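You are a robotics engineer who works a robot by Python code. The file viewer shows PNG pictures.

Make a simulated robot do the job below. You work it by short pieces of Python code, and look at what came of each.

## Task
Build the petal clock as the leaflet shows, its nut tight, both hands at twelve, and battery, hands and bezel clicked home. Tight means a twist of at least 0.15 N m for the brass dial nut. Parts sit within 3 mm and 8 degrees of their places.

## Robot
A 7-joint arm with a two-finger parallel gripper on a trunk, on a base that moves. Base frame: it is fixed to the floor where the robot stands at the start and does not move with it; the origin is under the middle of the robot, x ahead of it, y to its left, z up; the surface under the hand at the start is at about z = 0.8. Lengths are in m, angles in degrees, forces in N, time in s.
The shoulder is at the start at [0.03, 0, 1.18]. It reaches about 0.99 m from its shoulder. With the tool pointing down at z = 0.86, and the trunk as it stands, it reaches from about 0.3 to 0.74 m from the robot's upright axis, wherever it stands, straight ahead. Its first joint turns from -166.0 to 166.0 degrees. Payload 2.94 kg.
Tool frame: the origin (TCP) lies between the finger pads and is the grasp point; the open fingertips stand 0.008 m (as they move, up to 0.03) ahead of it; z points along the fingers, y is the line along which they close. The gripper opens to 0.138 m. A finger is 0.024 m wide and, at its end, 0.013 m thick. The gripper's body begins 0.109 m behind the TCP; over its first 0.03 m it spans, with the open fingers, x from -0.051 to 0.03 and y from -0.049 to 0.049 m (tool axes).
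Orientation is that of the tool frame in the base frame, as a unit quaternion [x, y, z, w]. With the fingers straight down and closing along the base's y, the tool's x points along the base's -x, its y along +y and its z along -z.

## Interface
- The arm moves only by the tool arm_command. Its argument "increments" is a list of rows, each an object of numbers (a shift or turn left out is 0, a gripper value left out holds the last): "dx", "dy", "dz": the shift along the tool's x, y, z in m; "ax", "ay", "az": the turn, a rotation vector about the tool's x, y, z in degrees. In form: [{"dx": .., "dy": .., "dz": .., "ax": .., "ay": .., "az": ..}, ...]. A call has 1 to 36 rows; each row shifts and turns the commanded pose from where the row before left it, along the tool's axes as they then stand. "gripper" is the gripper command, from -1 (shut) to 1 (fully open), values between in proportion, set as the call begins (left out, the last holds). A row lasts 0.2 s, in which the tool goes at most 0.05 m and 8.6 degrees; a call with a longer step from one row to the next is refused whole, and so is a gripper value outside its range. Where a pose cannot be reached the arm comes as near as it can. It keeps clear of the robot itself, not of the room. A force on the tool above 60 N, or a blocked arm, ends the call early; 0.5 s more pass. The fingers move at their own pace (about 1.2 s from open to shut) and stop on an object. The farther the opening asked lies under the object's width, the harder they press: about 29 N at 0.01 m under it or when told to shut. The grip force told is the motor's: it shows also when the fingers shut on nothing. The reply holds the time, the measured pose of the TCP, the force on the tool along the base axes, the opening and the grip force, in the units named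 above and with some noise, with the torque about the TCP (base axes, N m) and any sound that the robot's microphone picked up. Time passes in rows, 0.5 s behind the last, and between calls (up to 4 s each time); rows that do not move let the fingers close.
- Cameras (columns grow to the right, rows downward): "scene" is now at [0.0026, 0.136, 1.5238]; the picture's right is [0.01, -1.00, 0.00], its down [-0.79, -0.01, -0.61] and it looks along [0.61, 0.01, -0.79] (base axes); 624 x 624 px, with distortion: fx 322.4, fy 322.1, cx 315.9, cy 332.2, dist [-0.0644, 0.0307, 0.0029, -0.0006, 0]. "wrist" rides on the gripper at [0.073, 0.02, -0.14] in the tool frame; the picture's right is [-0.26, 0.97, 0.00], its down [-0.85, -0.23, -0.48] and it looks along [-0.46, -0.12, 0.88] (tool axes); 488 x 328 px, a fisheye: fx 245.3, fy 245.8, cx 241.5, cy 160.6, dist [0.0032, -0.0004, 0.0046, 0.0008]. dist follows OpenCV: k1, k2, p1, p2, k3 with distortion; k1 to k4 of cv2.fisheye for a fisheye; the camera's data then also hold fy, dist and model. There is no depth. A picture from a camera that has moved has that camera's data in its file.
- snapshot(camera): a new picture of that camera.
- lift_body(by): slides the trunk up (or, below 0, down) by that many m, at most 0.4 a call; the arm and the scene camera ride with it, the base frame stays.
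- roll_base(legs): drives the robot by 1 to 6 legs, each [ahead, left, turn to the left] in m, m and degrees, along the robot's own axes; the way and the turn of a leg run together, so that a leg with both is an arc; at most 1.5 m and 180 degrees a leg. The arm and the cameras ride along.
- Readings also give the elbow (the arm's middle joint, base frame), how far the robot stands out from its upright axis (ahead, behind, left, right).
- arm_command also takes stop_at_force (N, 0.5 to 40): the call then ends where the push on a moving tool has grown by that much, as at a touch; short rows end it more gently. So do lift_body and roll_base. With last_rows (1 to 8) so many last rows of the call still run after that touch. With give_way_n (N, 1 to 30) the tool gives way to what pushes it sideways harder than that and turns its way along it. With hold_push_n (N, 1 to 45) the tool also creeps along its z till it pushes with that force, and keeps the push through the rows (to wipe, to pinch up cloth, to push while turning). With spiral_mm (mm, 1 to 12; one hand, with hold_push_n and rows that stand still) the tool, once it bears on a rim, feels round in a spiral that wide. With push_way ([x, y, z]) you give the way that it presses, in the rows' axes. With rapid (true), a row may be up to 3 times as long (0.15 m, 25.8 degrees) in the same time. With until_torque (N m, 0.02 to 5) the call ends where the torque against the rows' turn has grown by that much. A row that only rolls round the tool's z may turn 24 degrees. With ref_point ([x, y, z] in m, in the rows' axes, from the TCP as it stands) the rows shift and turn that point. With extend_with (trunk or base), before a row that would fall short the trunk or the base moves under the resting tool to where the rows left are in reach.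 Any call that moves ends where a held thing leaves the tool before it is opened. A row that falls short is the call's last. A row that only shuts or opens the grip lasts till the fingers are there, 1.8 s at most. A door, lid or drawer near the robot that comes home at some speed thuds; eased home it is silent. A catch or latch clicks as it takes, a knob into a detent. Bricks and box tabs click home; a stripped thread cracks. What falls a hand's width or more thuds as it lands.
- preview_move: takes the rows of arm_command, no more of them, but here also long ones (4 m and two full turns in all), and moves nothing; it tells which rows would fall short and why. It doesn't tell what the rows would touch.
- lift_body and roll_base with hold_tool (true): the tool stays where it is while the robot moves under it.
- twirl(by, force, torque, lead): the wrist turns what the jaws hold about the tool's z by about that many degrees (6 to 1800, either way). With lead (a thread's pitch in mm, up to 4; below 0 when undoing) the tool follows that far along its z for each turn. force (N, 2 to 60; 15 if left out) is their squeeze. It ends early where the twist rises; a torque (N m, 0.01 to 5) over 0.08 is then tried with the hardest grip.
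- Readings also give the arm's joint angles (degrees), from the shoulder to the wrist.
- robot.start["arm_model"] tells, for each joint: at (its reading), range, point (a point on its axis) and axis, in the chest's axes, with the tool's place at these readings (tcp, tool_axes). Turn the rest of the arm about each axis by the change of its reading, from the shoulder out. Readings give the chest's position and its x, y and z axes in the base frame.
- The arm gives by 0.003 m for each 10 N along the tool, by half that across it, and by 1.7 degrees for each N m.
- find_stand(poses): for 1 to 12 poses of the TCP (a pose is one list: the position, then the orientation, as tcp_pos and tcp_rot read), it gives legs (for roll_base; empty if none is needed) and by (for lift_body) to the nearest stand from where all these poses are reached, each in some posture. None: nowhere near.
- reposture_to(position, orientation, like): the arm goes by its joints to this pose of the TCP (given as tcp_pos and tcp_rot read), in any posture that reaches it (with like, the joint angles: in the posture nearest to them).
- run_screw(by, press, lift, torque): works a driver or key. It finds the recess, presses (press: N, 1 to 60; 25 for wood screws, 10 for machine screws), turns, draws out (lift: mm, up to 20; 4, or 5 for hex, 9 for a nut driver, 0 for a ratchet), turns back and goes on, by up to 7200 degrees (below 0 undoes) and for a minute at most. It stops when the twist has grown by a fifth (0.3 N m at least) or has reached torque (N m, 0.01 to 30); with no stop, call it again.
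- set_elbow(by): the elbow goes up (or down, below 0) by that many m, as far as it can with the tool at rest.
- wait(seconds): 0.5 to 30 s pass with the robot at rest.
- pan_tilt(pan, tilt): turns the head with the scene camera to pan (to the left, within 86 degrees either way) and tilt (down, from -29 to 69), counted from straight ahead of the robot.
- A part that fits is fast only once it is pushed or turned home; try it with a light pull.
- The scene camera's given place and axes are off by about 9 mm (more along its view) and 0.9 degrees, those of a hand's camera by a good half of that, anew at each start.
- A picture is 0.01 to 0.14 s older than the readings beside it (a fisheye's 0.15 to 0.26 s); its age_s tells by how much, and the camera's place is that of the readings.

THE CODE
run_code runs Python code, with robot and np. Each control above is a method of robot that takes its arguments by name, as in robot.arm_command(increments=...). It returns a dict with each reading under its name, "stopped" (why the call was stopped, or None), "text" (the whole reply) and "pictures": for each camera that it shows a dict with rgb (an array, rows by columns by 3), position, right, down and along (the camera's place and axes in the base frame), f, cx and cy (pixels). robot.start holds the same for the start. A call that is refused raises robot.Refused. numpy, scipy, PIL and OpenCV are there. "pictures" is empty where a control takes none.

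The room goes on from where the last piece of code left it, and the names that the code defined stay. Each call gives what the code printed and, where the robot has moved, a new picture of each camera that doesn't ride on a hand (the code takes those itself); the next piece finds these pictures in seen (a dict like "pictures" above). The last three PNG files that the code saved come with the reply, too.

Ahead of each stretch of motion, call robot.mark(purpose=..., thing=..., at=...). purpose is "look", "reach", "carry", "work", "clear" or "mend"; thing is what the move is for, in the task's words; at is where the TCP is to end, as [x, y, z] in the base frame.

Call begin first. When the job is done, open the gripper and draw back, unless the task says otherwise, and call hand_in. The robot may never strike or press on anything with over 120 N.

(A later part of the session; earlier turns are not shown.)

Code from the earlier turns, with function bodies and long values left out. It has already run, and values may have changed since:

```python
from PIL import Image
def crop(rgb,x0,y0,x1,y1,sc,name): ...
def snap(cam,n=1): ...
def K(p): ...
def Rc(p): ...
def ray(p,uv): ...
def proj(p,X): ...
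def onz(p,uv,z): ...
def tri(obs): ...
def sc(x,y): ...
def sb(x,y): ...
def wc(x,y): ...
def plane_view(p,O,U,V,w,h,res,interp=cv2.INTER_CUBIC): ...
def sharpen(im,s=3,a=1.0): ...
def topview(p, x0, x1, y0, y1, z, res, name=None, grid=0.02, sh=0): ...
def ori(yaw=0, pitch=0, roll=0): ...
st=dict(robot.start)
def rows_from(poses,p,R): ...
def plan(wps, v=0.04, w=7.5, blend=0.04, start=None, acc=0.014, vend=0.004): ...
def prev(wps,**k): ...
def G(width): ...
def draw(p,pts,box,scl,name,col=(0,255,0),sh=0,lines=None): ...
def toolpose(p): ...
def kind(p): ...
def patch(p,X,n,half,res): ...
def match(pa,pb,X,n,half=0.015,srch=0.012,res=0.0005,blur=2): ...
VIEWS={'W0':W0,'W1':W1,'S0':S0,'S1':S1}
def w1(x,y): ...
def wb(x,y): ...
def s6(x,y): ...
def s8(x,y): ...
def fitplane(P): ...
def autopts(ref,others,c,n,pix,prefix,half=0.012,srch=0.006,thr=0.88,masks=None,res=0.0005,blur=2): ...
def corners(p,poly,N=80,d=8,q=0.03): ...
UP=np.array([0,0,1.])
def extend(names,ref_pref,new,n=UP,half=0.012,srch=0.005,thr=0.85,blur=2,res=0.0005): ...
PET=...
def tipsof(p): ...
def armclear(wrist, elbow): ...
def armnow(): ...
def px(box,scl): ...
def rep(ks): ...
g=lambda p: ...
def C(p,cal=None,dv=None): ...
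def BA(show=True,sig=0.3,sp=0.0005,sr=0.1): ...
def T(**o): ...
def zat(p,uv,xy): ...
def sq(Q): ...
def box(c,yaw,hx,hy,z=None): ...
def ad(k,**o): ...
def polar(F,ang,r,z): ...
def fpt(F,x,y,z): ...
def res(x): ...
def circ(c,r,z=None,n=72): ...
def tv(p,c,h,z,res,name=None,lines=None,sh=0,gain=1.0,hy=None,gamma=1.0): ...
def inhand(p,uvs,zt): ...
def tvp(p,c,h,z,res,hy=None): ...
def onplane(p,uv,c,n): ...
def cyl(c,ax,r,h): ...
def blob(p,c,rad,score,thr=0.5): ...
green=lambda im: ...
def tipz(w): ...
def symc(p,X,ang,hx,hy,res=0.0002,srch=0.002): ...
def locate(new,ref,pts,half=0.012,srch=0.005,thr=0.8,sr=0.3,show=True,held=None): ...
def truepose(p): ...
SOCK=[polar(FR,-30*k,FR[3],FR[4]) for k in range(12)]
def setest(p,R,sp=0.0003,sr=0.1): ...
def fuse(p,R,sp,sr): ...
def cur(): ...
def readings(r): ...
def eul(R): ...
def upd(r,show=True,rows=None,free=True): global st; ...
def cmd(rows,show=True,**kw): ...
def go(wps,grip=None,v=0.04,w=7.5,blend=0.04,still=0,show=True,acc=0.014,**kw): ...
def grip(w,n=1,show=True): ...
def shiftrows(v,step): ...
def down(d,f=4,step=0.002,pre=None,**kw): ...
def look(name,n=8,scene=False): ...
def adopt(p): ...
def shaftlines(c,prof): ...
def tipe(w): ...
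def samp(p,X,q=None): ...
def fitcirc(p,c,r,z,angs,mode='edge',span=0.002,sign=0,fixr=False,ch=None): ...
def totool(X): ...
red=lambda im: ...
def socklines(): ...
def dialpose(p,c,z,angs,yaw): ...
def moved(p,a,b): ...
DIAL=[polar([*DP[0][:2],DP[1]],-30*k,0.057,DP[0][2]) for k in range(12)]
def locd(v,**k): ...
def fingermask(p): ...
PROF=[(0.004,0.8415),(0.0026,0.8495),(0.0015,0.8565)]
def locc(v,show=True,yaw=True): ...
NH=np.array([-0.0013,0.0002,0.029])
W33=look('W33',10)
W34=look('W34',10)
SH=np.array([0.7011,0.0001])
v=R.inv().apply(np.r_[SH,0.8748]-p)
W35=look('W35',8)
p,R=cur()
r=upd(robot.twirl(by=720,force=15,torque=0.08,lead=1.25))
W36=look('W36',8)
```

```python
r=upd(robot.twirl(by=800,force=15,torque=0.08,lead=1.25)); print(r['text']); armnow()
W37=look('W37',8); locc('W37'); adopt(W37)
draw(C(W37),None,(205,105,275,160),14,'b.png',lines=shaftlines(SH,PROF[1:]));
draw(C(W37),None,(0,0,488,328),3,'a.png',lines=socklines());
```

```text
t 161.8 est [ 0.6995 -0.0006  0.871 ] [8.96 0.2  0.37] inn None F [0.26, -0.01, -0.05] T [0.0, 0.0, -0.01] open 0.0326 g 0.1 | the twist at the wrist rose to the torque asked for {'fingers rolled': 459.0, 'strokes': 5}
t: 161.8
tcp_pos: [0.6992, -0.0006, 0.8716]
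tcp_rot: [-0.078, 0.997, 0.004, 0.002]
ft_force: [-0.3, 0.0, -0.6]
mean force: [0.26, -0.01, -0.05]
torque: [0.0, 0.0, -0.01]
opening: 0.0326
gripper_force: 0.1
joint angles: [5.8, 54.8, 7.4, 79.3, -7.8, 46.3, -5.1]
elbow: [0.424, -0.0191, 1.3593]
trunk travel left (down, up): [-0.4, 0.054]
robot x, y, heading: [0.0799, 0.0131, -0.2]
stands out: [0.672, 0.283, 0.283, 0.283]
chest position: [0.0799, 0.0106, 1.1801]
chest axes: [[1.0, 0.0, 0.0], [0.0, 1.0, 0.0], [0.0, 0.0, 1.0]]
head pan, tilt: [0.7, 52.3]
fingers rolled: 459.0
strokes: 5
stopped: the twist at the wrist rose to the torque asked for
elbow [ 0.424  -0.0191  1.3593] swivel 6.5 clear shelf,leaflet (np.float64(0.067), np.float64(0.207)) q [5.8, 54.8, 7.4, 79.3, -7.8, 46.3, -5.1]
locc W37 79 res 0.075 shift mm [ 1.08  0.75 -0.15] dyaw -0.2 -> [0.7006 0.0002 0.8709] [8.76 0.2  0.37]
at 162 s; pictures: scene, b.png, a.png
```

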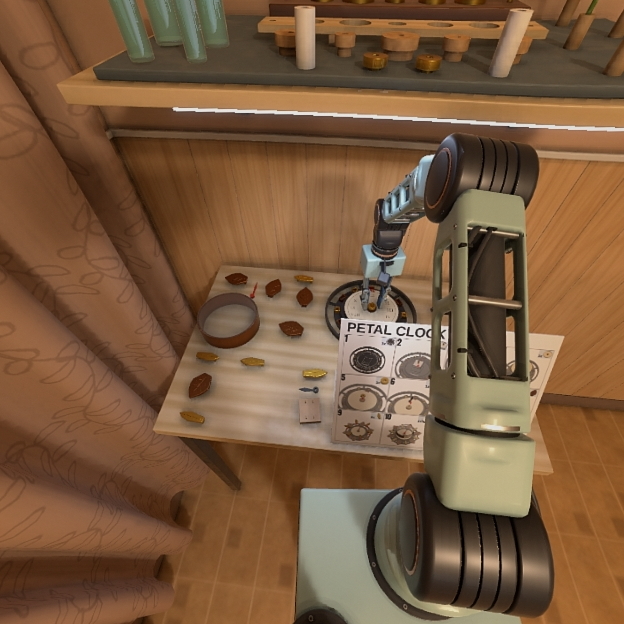

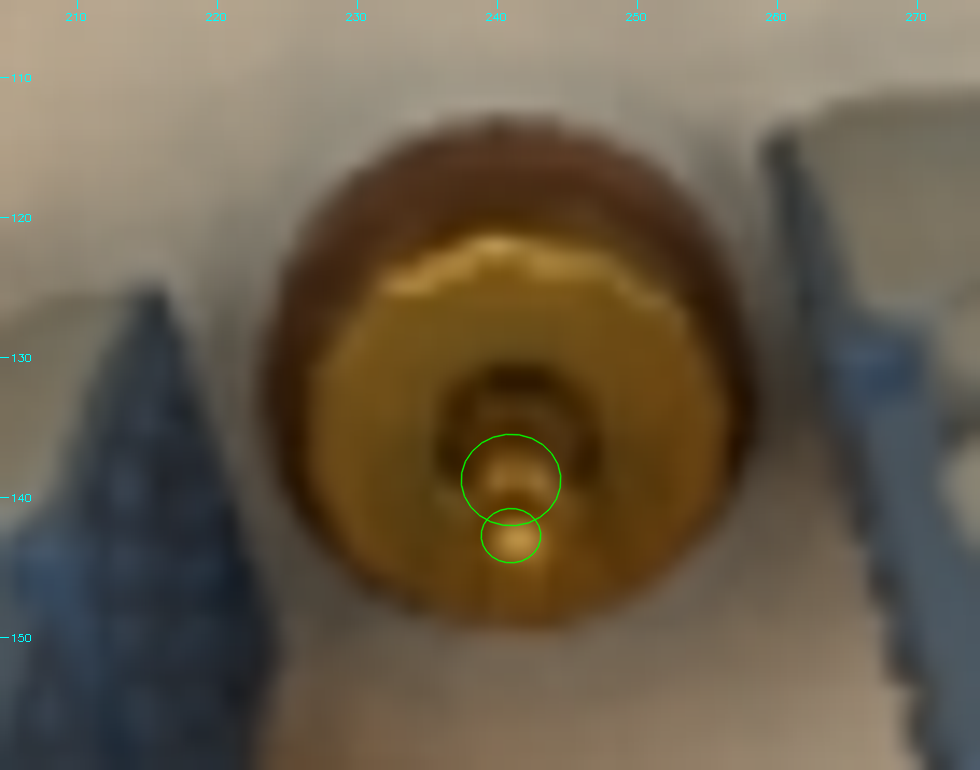

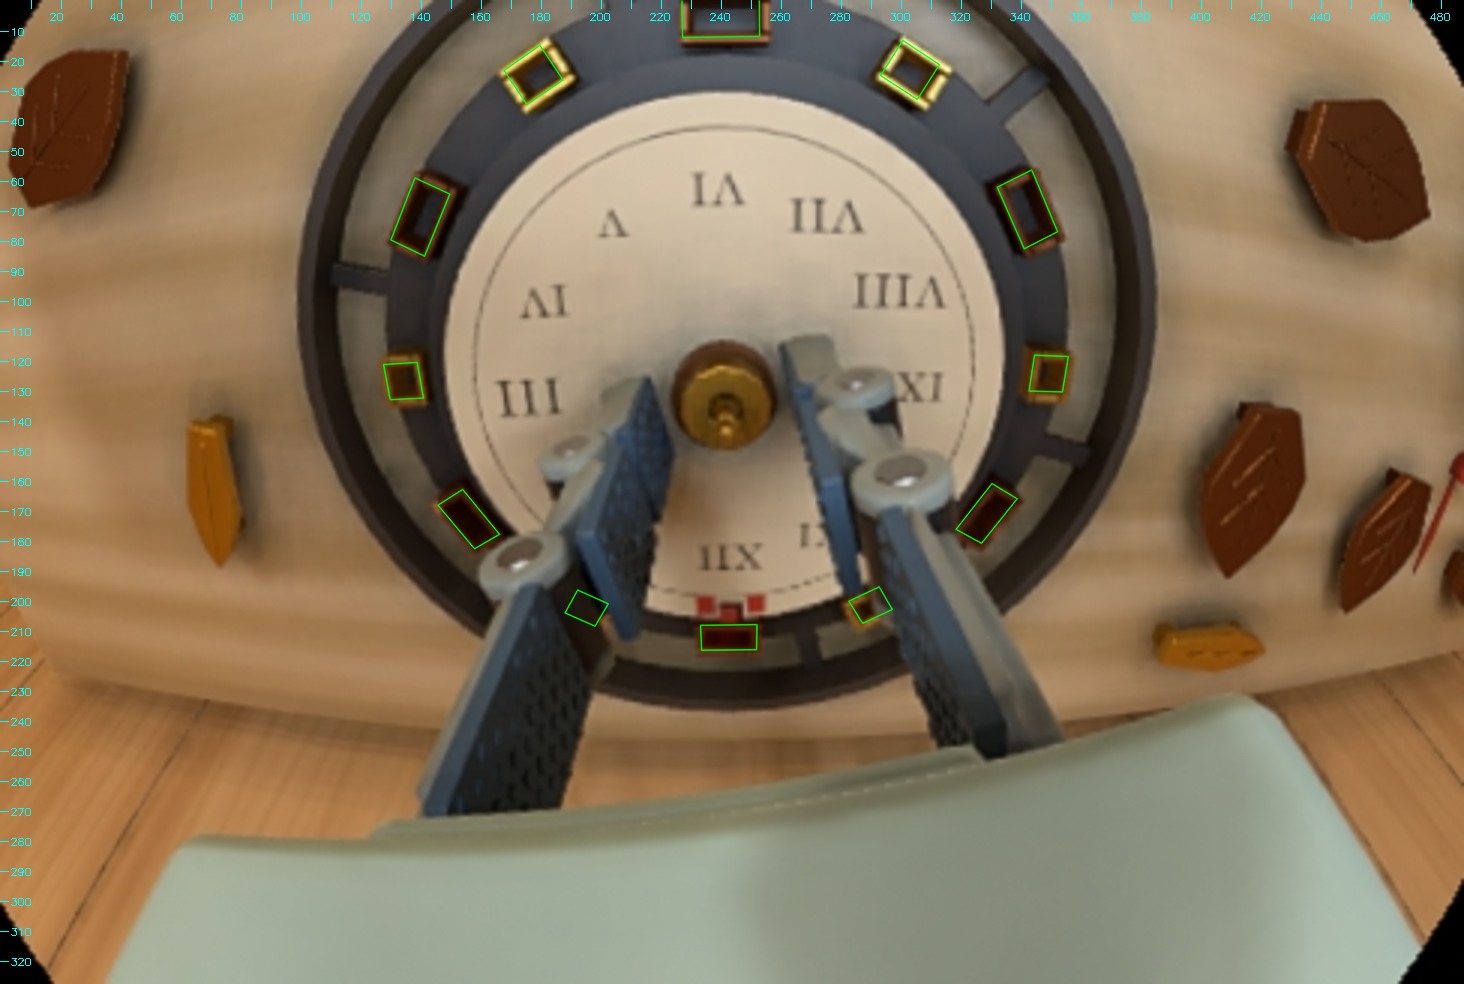

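```python
grip(0.010)
r=cmd([dict(az=2.5)]*10+[dict(dx=0)]*3,until_torque=0.22); print(r['text'])
W38=look('W38',8); locc('W38')
```

```text
t 162.6 est [0.7006 0.0002 0.8709] [8.76 0.2  0.37] inn [-1.1 -0.7  0.1] F [-0.36, 0.08, 0.23] T [-0.01, 0.01, 0.02] open 0.0225 g 28.2 |  
t 165.9 est [ 0.6997 -0.0007  0.8714] [-13.35   0.05   0.68] inn None F [0.2, 0.8, 0.3] T [0.02, 0.13, 0.03] open 0.0213 g 28.8 | stopped in row 10: the torque grew by the amount asked; the  {'stopped in row 10': 'the torque grew by the amount asked; the commanded pose is now the measured one'}
t: 165.9
tcp_pos: [0.6993, -0.0009, 0.8715]
tcp_rot: [0.116, 0.993, 0.006, 0.001]
ft_force: [0.2, 0.8, 0.3]
torque: [0.02, 0.13, 0.03]
opening: 0.0213
gripper_force: 28.8
joint angles: [2.8, 54.5, 2.3, 79.6, -1.8, 45.8, 13.3]
elbow: [0.4209, -0.005, 1.3596]
joints allow a turn about the tool's z of: [190.0, -220.0]
trunk travel left (down, up): [-0.4, 0.054]
robot x, y, heading: [0.0799, 0.0131, -0.2]
stands out: [0.672, 0.283, 0.283, 0.283]
chest position: [0.0799, 0.0106, 1.1801]
chest axes: [[1.0, -0.0001, 0.0], [0.0001, 1.0, 0.0], [0.0, 0.0, 1.0]]
head pan, tilt: [0.7, 52.3]
stopped in row 10: the torque grew by the amount asked; the commanded pose is now the measured one
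locc W38 79 res 0.056 shift mm [ 0.64  1.13 -0.51] dyaw 0 -> [0.7004 0.0004 0.8709] [-13.35   0.05   0.68]
at 166 s; pictures: scene
```

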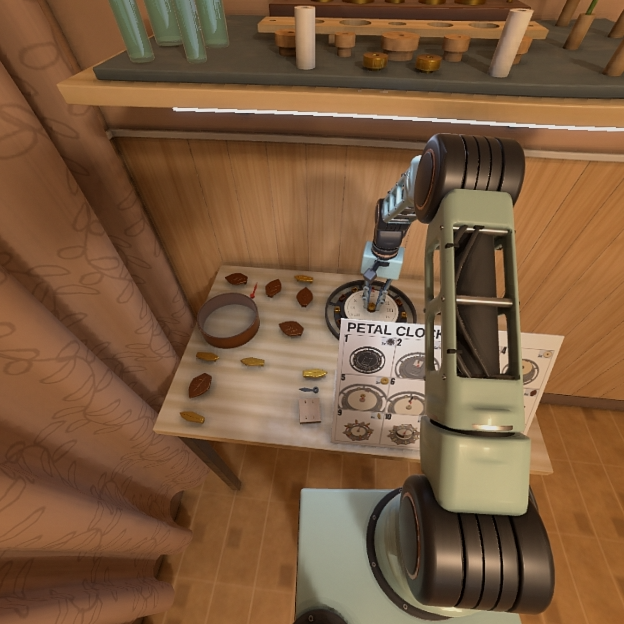

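```python
r=cmd([dict(az=0.5)]*3+[dict(dx=0)]*3,until_torque=0.27); print(r['torque'],r['opening'])
W39=look('W39',8)
Image.fromarray(np.hstack([tv(VIEWS[v],SH,0.018,0.845,0.00006,sh=10) for v in ['W37','W38']])).save('a.png')
locate('W38',['W27','W23'],SOCK,half=0.010,thr=0.7)
```

```text
t 167.6 est [ 0.6996 -0.0007  0.8712] [-14.82   0.08   0.67] inn [-0.2  0.2 -0.3] F [-0.06, 0.37, 0.07] T [-0.01, 0.1, 0.12] open 0.0213 g 29.1 |  
[-0.01, 0.1, 0.12] 0.0213
locate W38 5 rms 0.06 dv [-0.16  0.97 -0.86  0.02 -0.02 -0.22] tip err mm [-0.24  0.77 -0.85]
at 168 s; pictures: scene, a.png
```

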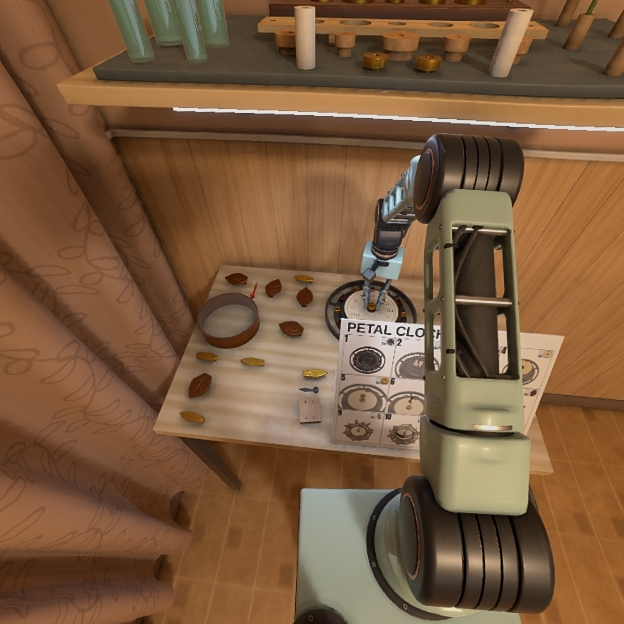

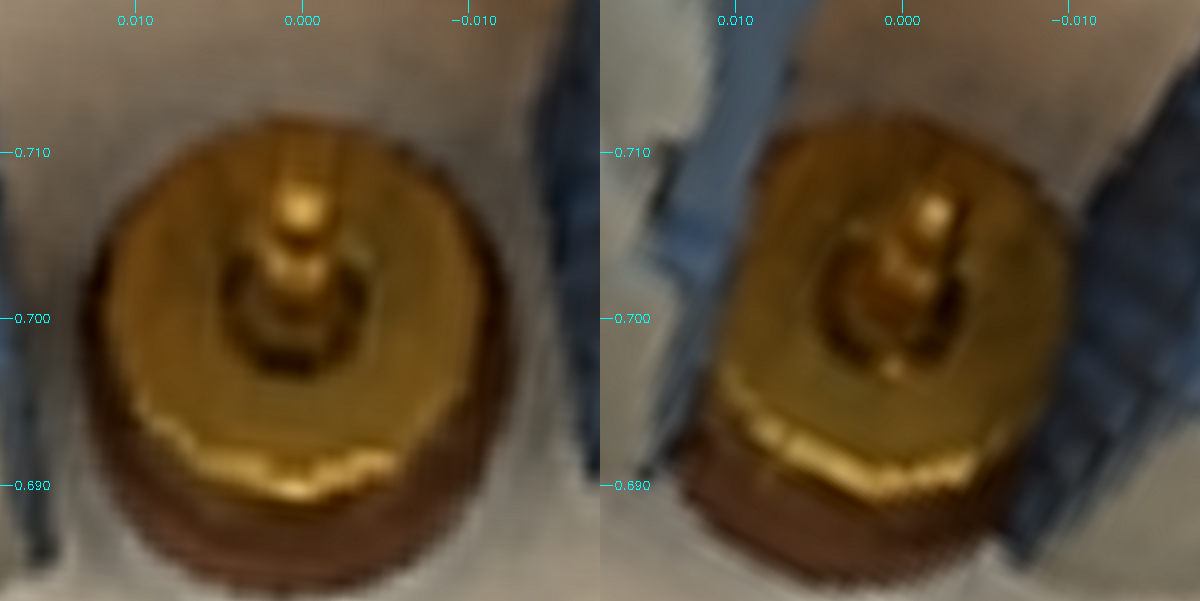

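```python
r=cmd([dict(az=0.5)]*4+[dict(dx=0)]*3,until_torque=0.18); print(r['torque'],r['opening'])
r=upd(robot.wait(seconds=0.5))
```

```text
t 169.9 est [ 0.6996 -0.0003  0.8711] [-16.76   0.1    0.72] inn [ 0.1  0.9 -0.3] F [-0.22, -0.04, 0.01] T [0.0, 0.05, 0.09] open 0.0213 g 28.9 |  
[0.0, 0.05, 0.09] 0.0213
t 170.4 est [0.6997 0.0002 0.8709] [-16.72   0.11   0.67] inn None F [-0.2, 0.05, 0.4] T [0.03, 0.09, 0.07] open 0.0213 g 28.7 |
at 170 s; pictures: scene
```

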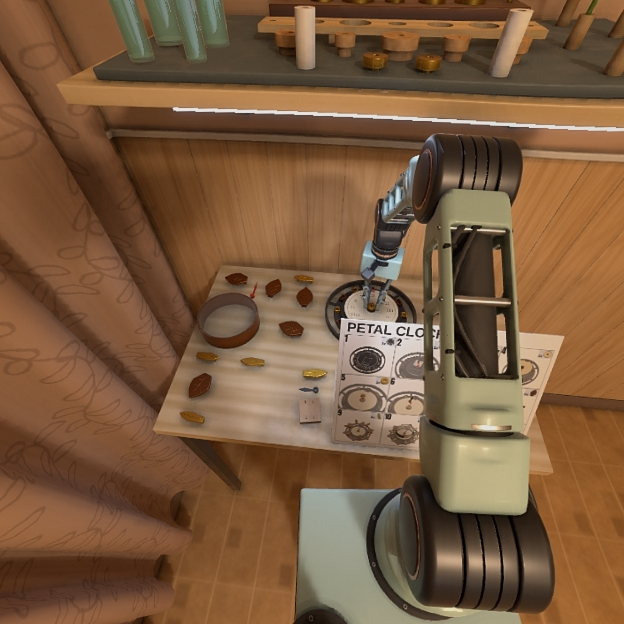

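```python
W40=look('W40',20)
LM=[np.r_[PET[k],0.81] for k in ['b1','b2','b3','b6','g5','g6']]
def yawshift(a,b,pts,half,c=SH):
    out=[]
    for X in pts:
        m,s=match(C(VIEWS[a]),C(VIEWS[b]),np.array(X),UP,half,0.004,0.0003,2)
        if s>0.9:
            Y=onz(C(VIEWS[b]),m,X[2])[0]; u=np.array(X[:2])-c; w=Y[:2]-c; out.append(round(np.degrees(np.arctan2(u[0]*w[1]-u[1]*w[0],u@w)),2))
    return out
for v in ['W37','W38','W40']: locc(v,yaw=False)
for a,b in [('W37','W38'),('W38','W40'),('W37','W40')]:
    print(a,b,'dial',yawshift(a,b,DIAL[4:9],0.011),'sock',yawshift(a,b,SOCK[3:10],0.011),'petals',yawshift(a,b,LM,0.03))
Image.fromarray(np.hstack([tv(VIEWS[v],SH,0.014,0.845,0.00006,sh=10,gamma=0.7) for v in ['W37','W38','W40']])).save('a.png')
Image.fromarray(np.hstack([draw(C(VIEWS[v]),None,(215,110,270,160),12,None,sh=0.5) for v in ['W38','W40']])).save('b.png')
```

```text
locc W37 79 res 0.075 shift mm [ 1.08  0.75 -0.15] dyaw 0 -> [0.7006 0.0002 0.8709] [8.96 0.2  0.37]
locc W38 79 res 0.056 shift mm [ 0.64  1.13 -0.51] dyaw 0 -> [0.7004 0.0004 0.8709] [-13.35   0.05   0.68]
locc W40 79 res 0.069 shift mm [ 0.63  0.25 -0.01] dyaw 0 -> [0.7003 0.0005 0.8709] [-16.72   0.11   0.67]
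W37 W38 dial [np.float64(-0.05), np.float64(-0.11), np.float64(-0.15), np.float64(-0.16), np.float64(-0.32)] sock [np.float64(0.27), np.float64(0.34), np.float64(0.5), np.float64(0.1), np.float64(0.19)] petals [np.float64(0.24), np.float64(0.25), np.float64(0.19)]
W38 W40 dial [np.float64(-0.83), np.float64(-0.84), np.float64(-0.82), np.float64(-0.87), np.float64(-0.86)] sock [np.float64(-0.09), np.float64(-0.04), np.float64(-0.07), np.float64(-0.18), np.float64(-0.25)] petals [np.float64(-0.24), np.float64(-0.15), np.float64(-0.27), np.float64(-0.12)]
W37 W40 dial [np.float64(-0.87), np.float64(-0.95), np.float64(-0.97), np.float64(-1.05), np.float64(-1.22)] sock [np.float64(0.14), np.float64(0.28), np.float64(0.43), np.float64(0.02), np.float64(-0.08)] petals [np.float64(0.01), np.float64(0.0), np.float64(0.08)]
at 170 s; pictures: a.png, b.png
```

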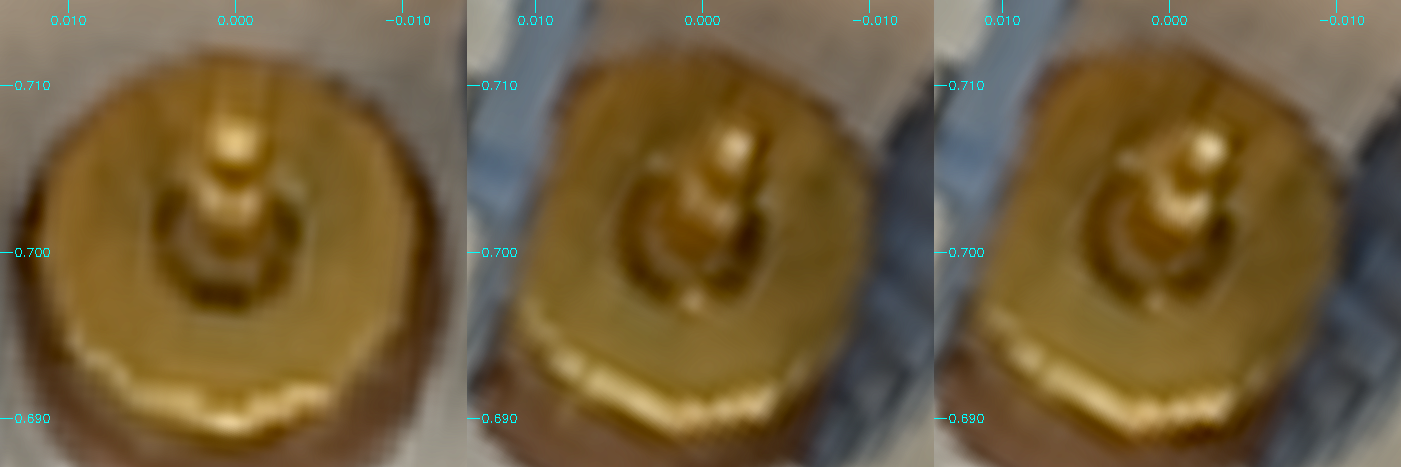

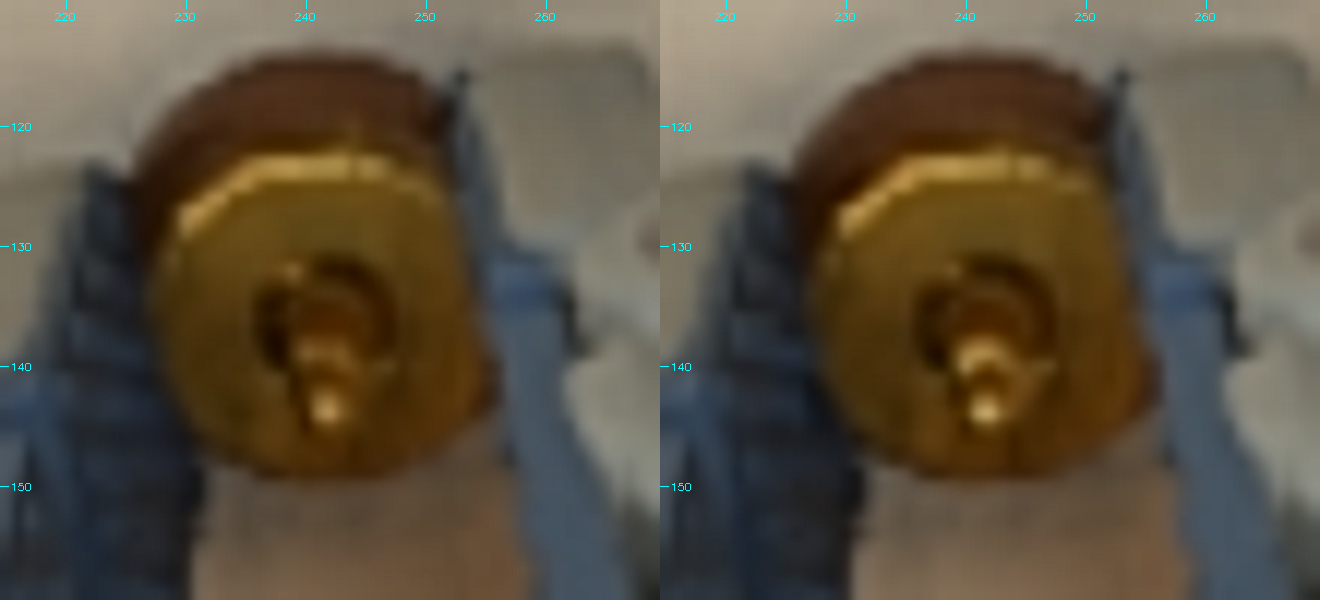

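```python
r=cmd([dict(az=1.5)]*24+[dict(dx=0)]*2,until_torque=0.18); print(r['torque'],r['opening'],r['stopped'])
W41=look('W41',12); locc('W41',yaw=False)
for a,b in [('W40','W41')]:
    print(a,b,'dial',np.array(yawshift(a,b,DIAL[4:9],0.011)),'sock',np.array(yawshift(a,b,SOCK[3:10],0.011)),'petals',np.array(yawshift(a,b,LM,0.03)))
Image.fromarray(np.hstack([draw(C(VIEWS[v]),None,(215,110,270,160),12,None,sh=0.5) for v in ['W40','W41']])).save('b.png')
```

```text
t 171.5 est [ 0.6992 -0.0003  0.8709] [-19.24   0.05   0.65] inn None F [-0.3, -0.2, -0.2] T [-0.01, -0.05, 0.02] open 0.0216 g 28.8 | stopped in row 3: the torque grew by the amount asked; the c {'stopped in row 3': 'the torque grew by the amount asked; the commanded pose is now the measured one'}
[-0.01, -0.05, 0.02] 0.0216 stopped in row 3: the torque grew by the amount asked; the commanded pose is now the measured one
locc W41 79 res 0.053 shift mm [ 1.21  0.88 -0.01] dyaw 0 -> [0.7004 0.0005 0.8709] [-19.24   0.05   0.65]
W40 W41 dial [0.44 0.46 0.44 0.45 0.5 ] sock [0.36 0.04 0.15 0.1  0.18] petals [0.2  0.19 0.16 0.06]
at 172 s; pictures: scene, b.png
```

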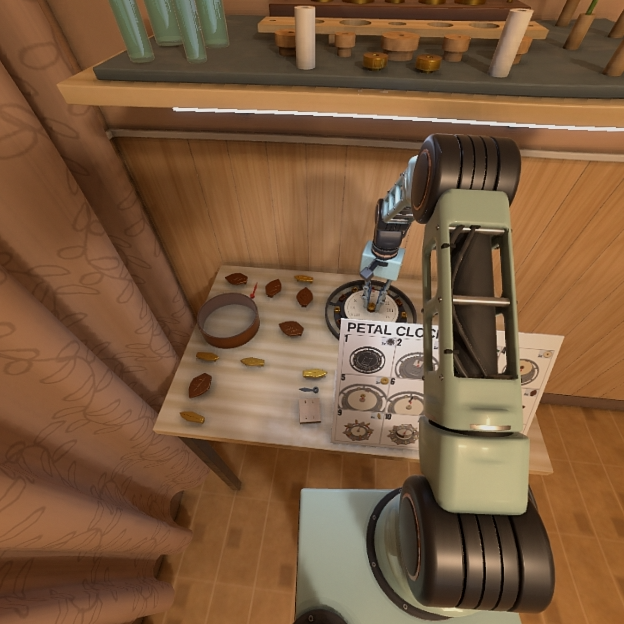

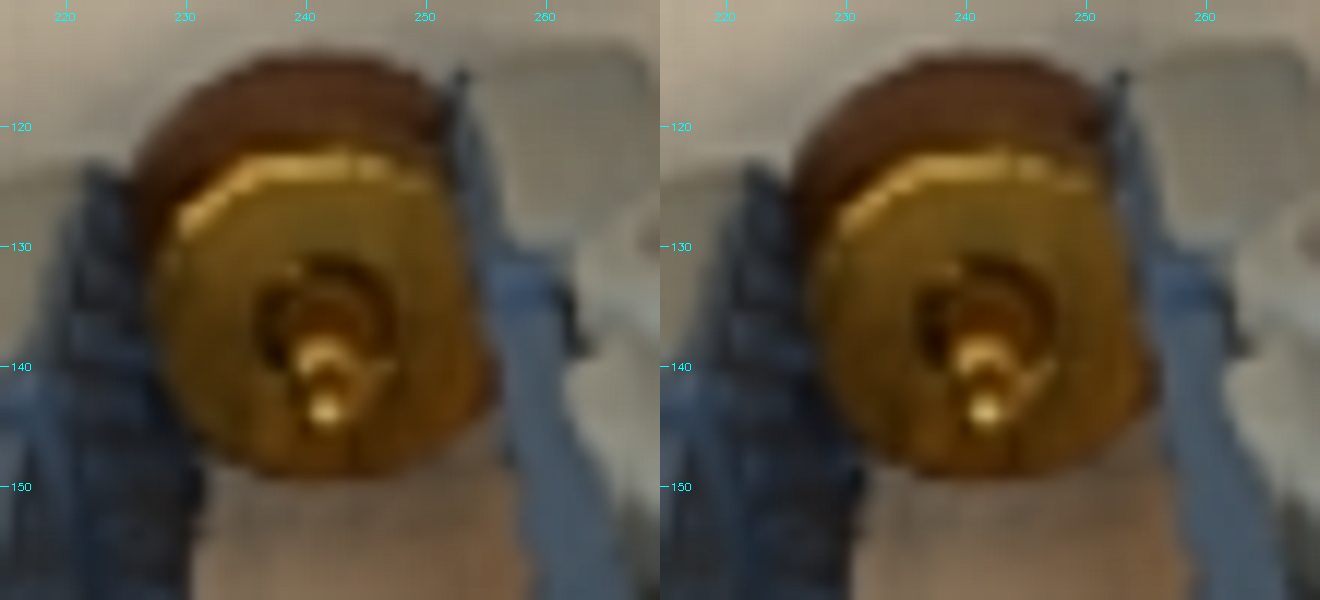

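```python
r=cmd([dict(az=1.0)]*8,until_torque=0.35); print(r['torque'],r['opening'],r['stopped'])
W42=look('W42',12); locc('W42',yaw=False)
for a,b in [('W41','W42')]:
    print(a,b,'dial',np.array(yawshift(a,b,DIAL[4:9],0.011)),'sock',np.array(yawshift(a,b,SOCK[3:10],0.011)),'petals',np.array(yawshift(a,b,LM,0.03)))
Image.fromarray(np.hstack([draw(C(VIEWS[v]),None,(215,110,270,160),12,None,sh=0.5) for v in ['W41','W42']])).save('b.png')
```

```text
t 173.7 est [0.6995 0.0003 0.8714] [-22.8    0.15   0.62] inn None F [-0.1, -0.2, 0.1] T [0.02, 0.03, -0.01] open 0.0216 g 28.5 | stopped in row 5: the torque grew by the amount asked; the c {'stopped in row 5': 'the torque grew by the amount asked; the commanded pose is now the measured one'}
[0.02, 0.03, -0.01] 0.0216 stopped in row 5: the torque grew by the amount asked; the commanded pose is now the measured one
locc W42 79 res 0.058 shift mm [ 0.83  0.43 -0.5 ] dyaw 0 -> [0.7003 0.0007 0.8709] [-22.8    0.15   0.62]
W41 W42 dial [-0.38 -0.41 -0.38 -0.37 -0.41] sock [-0.16  0.09 -0.05 -0.04 -0.08] petals [-0.11 -0.1  -0.11 -0.06]
at 174 s; pictures: scene, b.png
```

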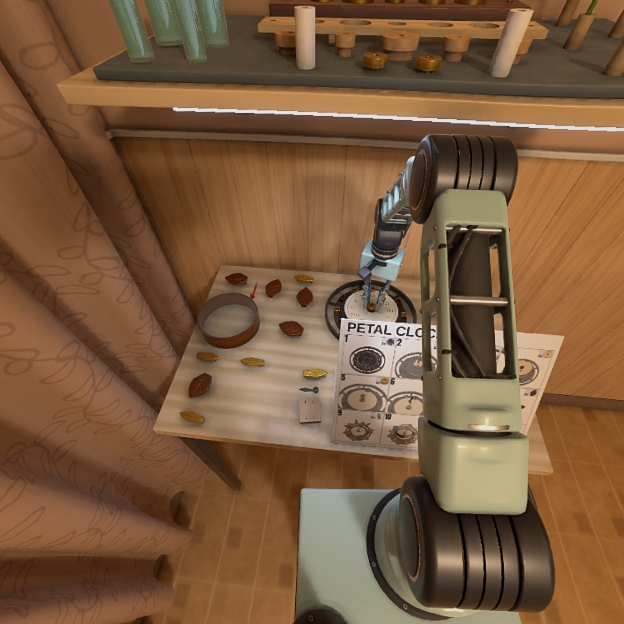

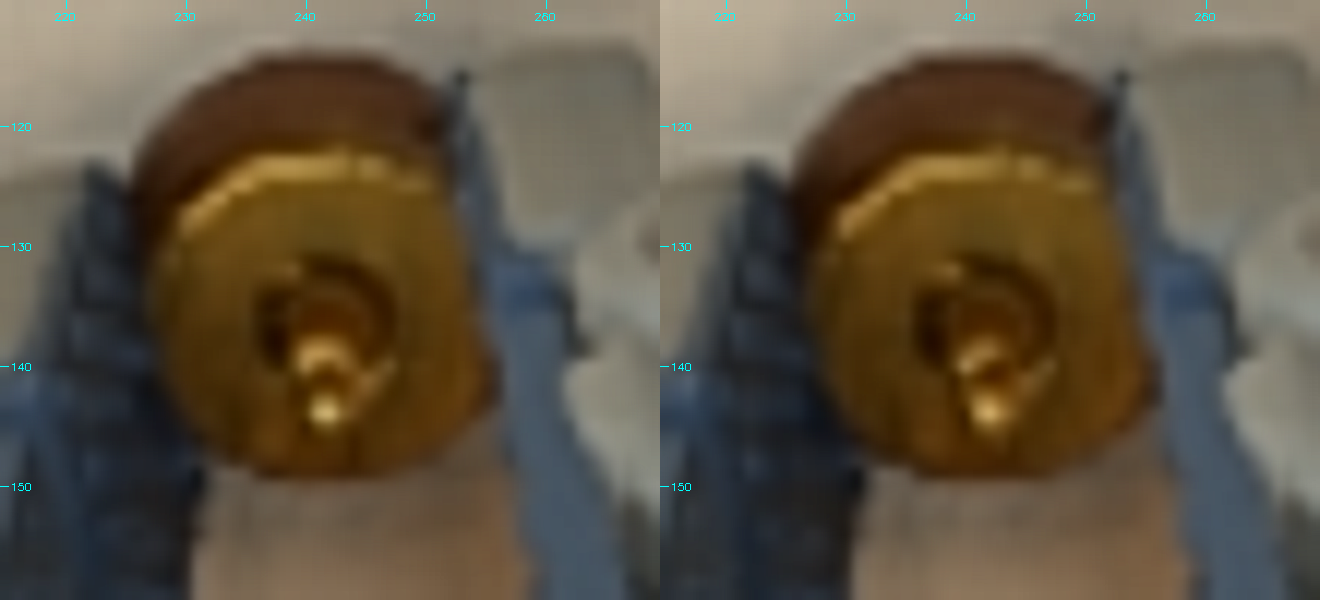

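```python
adopt(W42)
robot.mark(purpose='clear',thing='brass dial nut',at=[0.70,0.0,0.905])
grip(0.034)
p,R=cur(); go([([p[0],p[1],0.902],ori(-28))],v=0.025,still=2)
W43=look('W43',12); locc('W43',yaw=False); adopt(W43)
HH=np.array([0.4545,0.157,0.806])
ims=[tv(VIEWS[v],HH+[0,0.015,0],0.018,0.806,0.0001,sh=8,hy=0.034,gamma=0.7,lines=[circ(HH,0.007),circ(HH,0.007,0.799)]) for v in ['W3','W4','W11','W20']]
Image.fromarray(np.vstack([np.hstack(ims[:2]),np.hstack(ims[2:])])).save('a.png')
draw(C(W43),None,(215,100,270,145),18,'b.png',sh=0.5,lines=shaftlines(SH,[(0.011,0.8445),(0.0026,0.8505),(0.0015,0.857)]));
```

```text
t 174.5 est [0.7003 0.0007 0.8709] [-22.8    0.15   0.62] inn [-0.8 -0.4  0.5] F [0.16, 0.12, 0.37] T [0.03, -0.01, -0.02] open 0.0336 g 0.0 |  
t 175.8 est [0.7002 0.0003 0.9016] [-28.18  -0.02   0.09] inn [-0.2 -1.2 -1. ] F [-0.09, -0.03, -0.15] T [0.03, 0.0, 0.0] open 0.0336 g 0.0 |  
locc W43 82 res 0.077 shift mm [ 0.56 -0.6   0.22] dyaw 0 -> [ 0.7008 -0.0003  0.9019] [-28.18  -0.02   0.09]
at 176 s; pictures: scene, a.png, b.png
```

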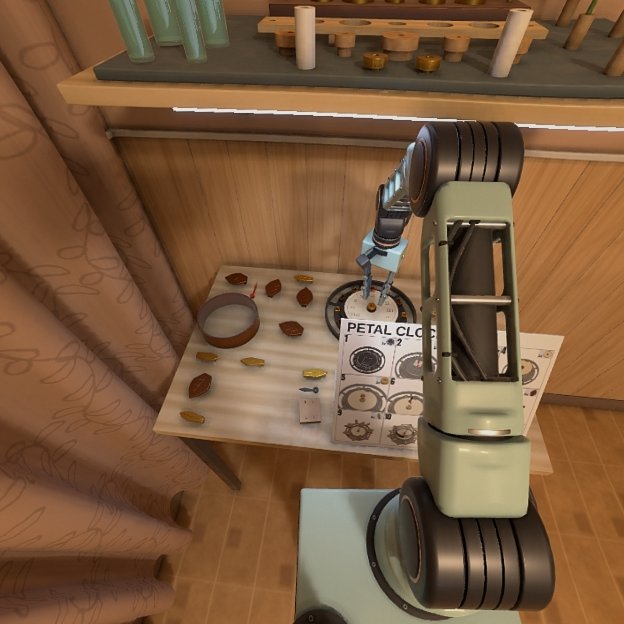

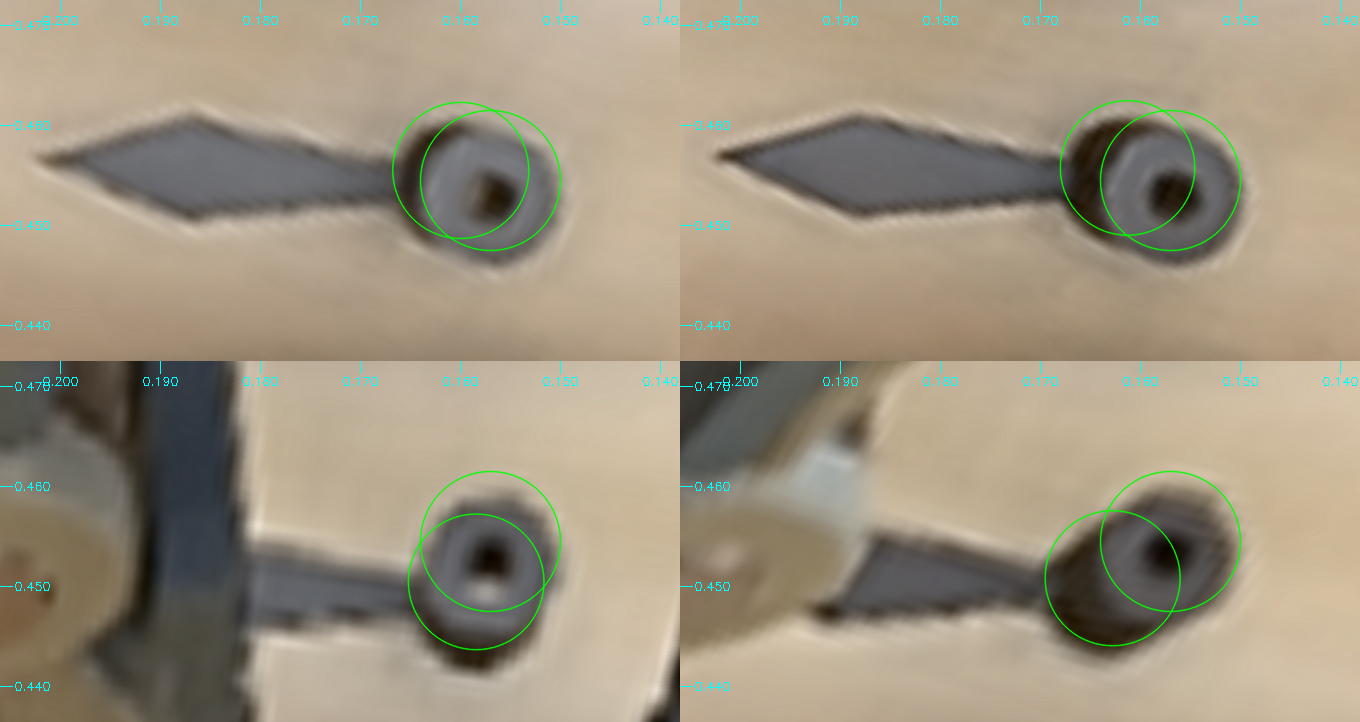

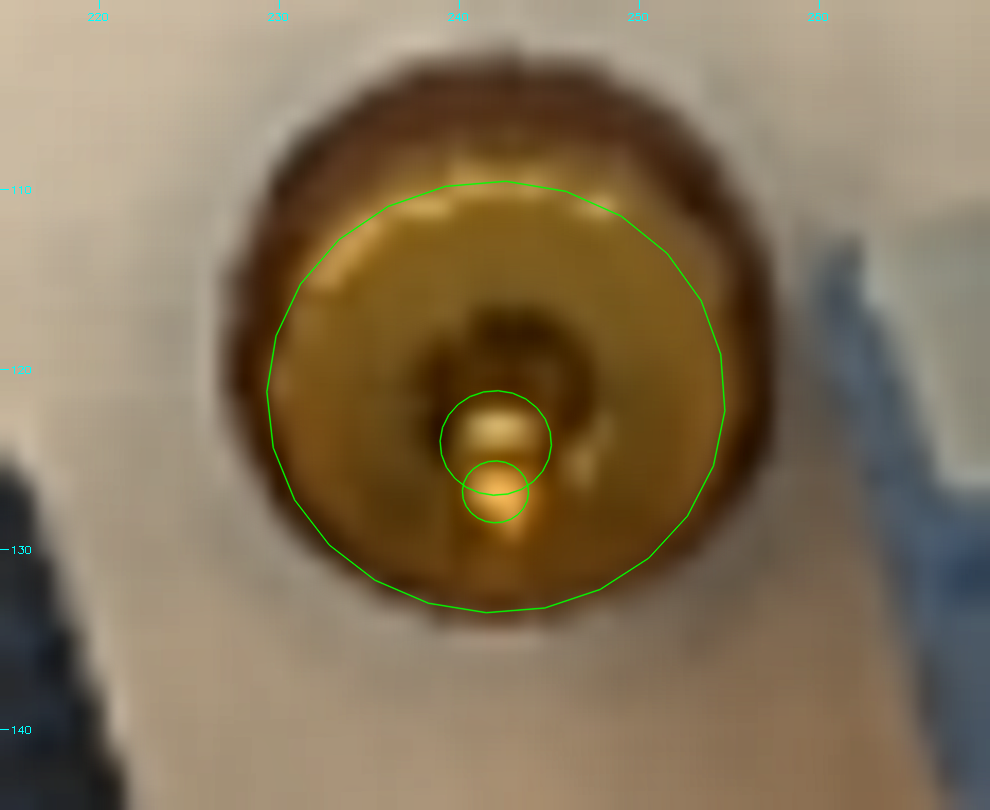

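```python
HH=np.array([0.4528,0.1568,0.806]); OHh=ori(-92.5,9); zh=OHh.apply([0,0,1])
def hubgrasp(H,O,xt,clear=0.0012,w=0.016,ztab=0.799):
    # TCP so that the hub's axis is at tool x=xt at the tips, lowest tip edge 'clear' above the table
    tip=O.apply([xt,0,tipe(w)]); low=min(O.apply([s*0.012,0,tipe(w)])[2] for s in(-1,1))
    return np.r_[H[:2]-tip[:2],ztab+clear-low]
PH=hubgrasp(HH,OHh,0.003); print(PH)
robot.mark(purpose='reach',thing='black hour hand',at=PH.tolist())
wps=[([0.60,0.185,0.905],ori(-62,4)),([0.47,0.185,0.89],OHh),(PH-0.035*zh,OHh),(PH-0.022*zh,OHh)]
prev(wps,blend=0.05)
go(wps,grip=G(0.021),blend=0.05,still=2); armnow()
W44=look('W44',12)
draw(C(W44),tipsof(W44),(0,0,488,328),3,'a.png');
c,r,e=fitcirc(W44,HH,0.007,0.806,np.arange(-180,1,10),'edge',sign=1); print(c,r,e)
tv(W44,HH+[0,0.015,0],0.025,0.806,0.00007,'b.png',sh=8,hy=0.04,gamma=0.7,lines=[circ(c,0.007),circ(c,0.0025)]);
```

```text
[0.4529 0.1586 0.8323]
every row is in reach
t 179.1 est [0.4529 0.1617 0.8545] [-92.42   8.89  -0.22] inn [-0.2 -0.6  0.8] F [-0.11, -0.14, -0.2] T [-0.03, 0.01, -0.04] open 0.0208 g 0.0 |  
elbow [0.2933 0.1941 1.4356] swivel -13.8 clear shelf,leaflet (np.float64(0.174), np.float64(0.106)) q [-48.3, 40.3, -21.9, 122.9, 16.0, 25.0, 108.2]
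[0.453  0.1569 0.806 ] 0.006753022931760055 0.06957566555394887
at 179 s; pictures: scene, a.png, b.png
```

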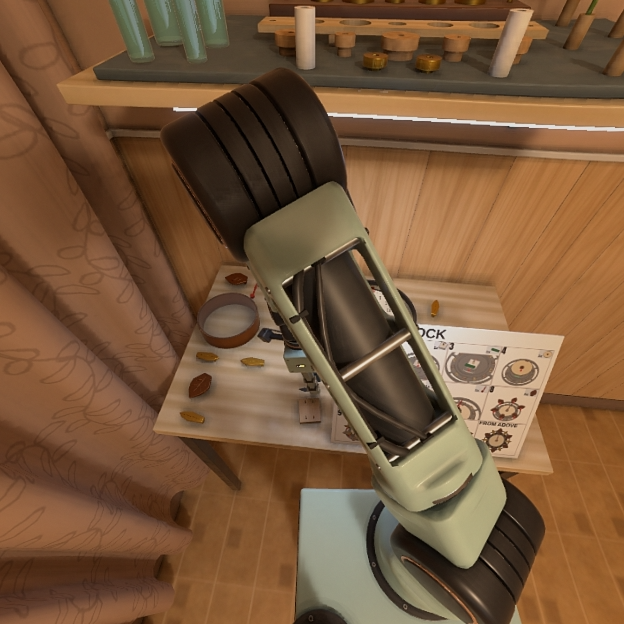

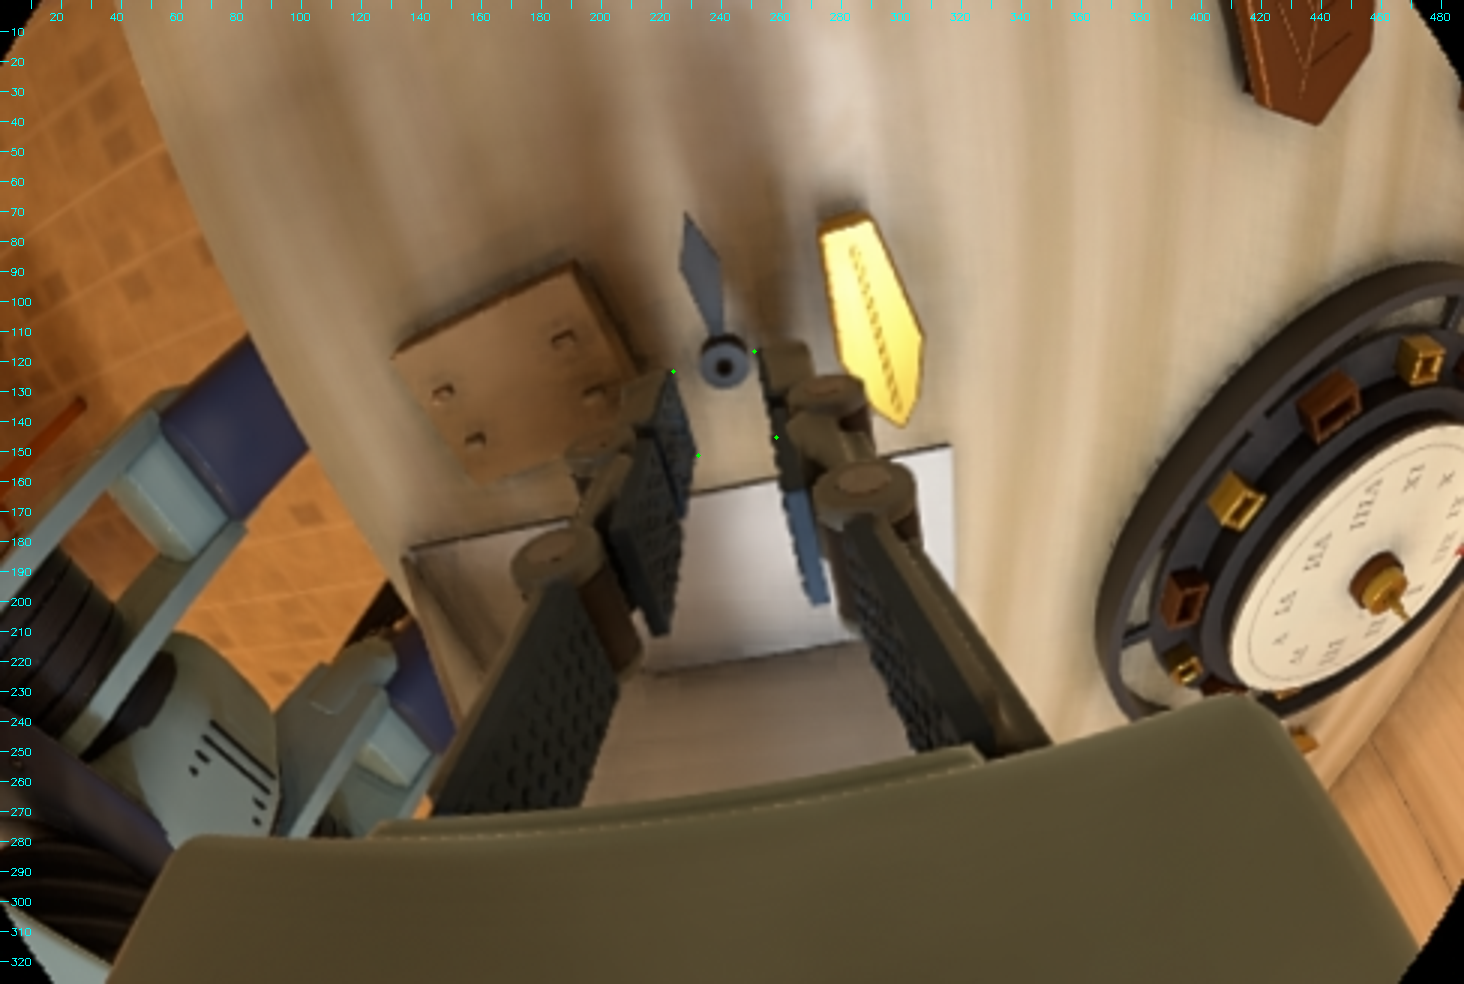

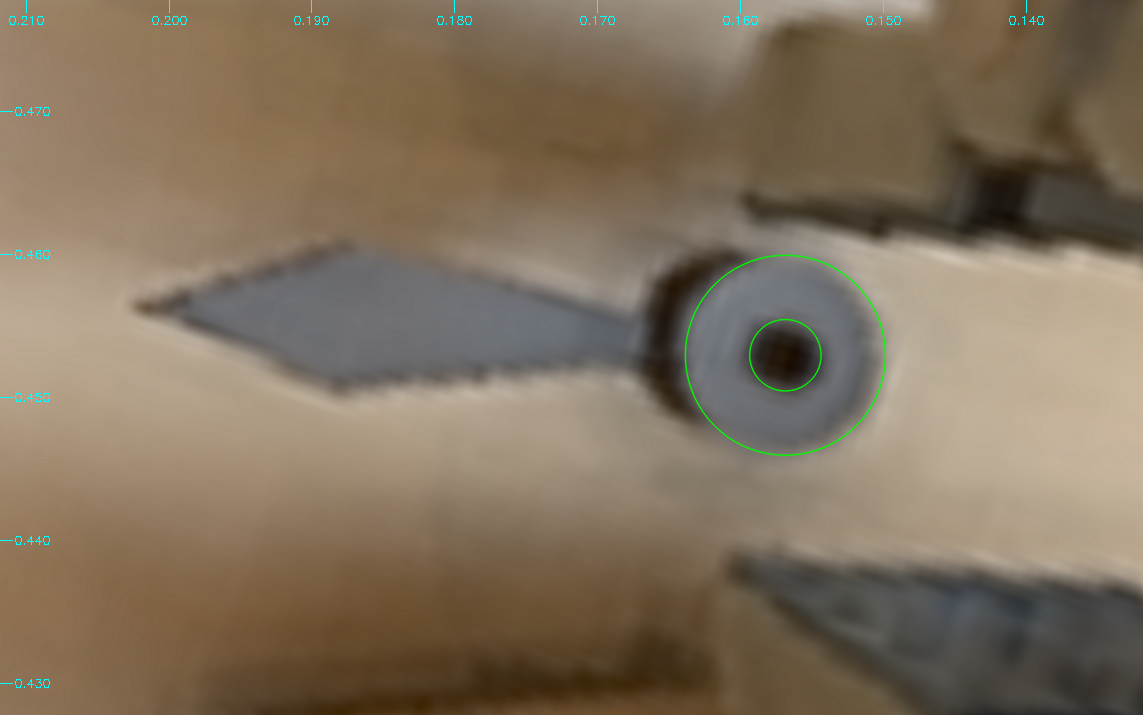

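```python
OHh=ori(-93.5,9); zh=OHh.apply([0,0,1]); PH=hubgrasp(np.r_[c[:2],0.806],OHh,0.003)
go([(PH-0.010*zh,OHh),(PH,None)],v=0.005,acc=0.01,still=1,stop_at_force=2.5)
W45=look('W45',8)
c,r,e=fitcirc(W45,HH,0.0067,0.806,np.arange(-150,-29,10),'edge',sign=1,fixr=True); print(c,r,e,totool(c))
if abs(totool(c)[1])<0.002 and e<0.3:
    r=grip(0.001); W46=look('W46',10)
    draw(C(W46),tipsof(W46),(205,60,275,160),10,'a.png',sh=0.4);
else: draw(C(W45),tipsof(W45),(0,0,488,328),3,'a.png');
```

```text
t 180.6 est [0.4523 0.1589 0.832 ] [-93.47   9.29   0.16] inn [-1.7  0.5 -0.7] F [-0.8, -0.5, -0.4] T [0.02, -0.01, -0.02] open 0.0208 g 0.0 |  
[0.4536 0.156  0.806 ] 0.006700053349099648 0.1412825952759097 [0.0015 0.0014 0.0261]
t 181.4 est [0.4523 0.1589 0.832 ] [-93.47   9.29   0.16] inn [-0.9 -0.2 -0.4] F [-0.12, -0.1, -0.23] T [0.0, -0.01, 0.01] open 0.014 g 29.0 |
at 181 s; pictures: scene, a.png
```

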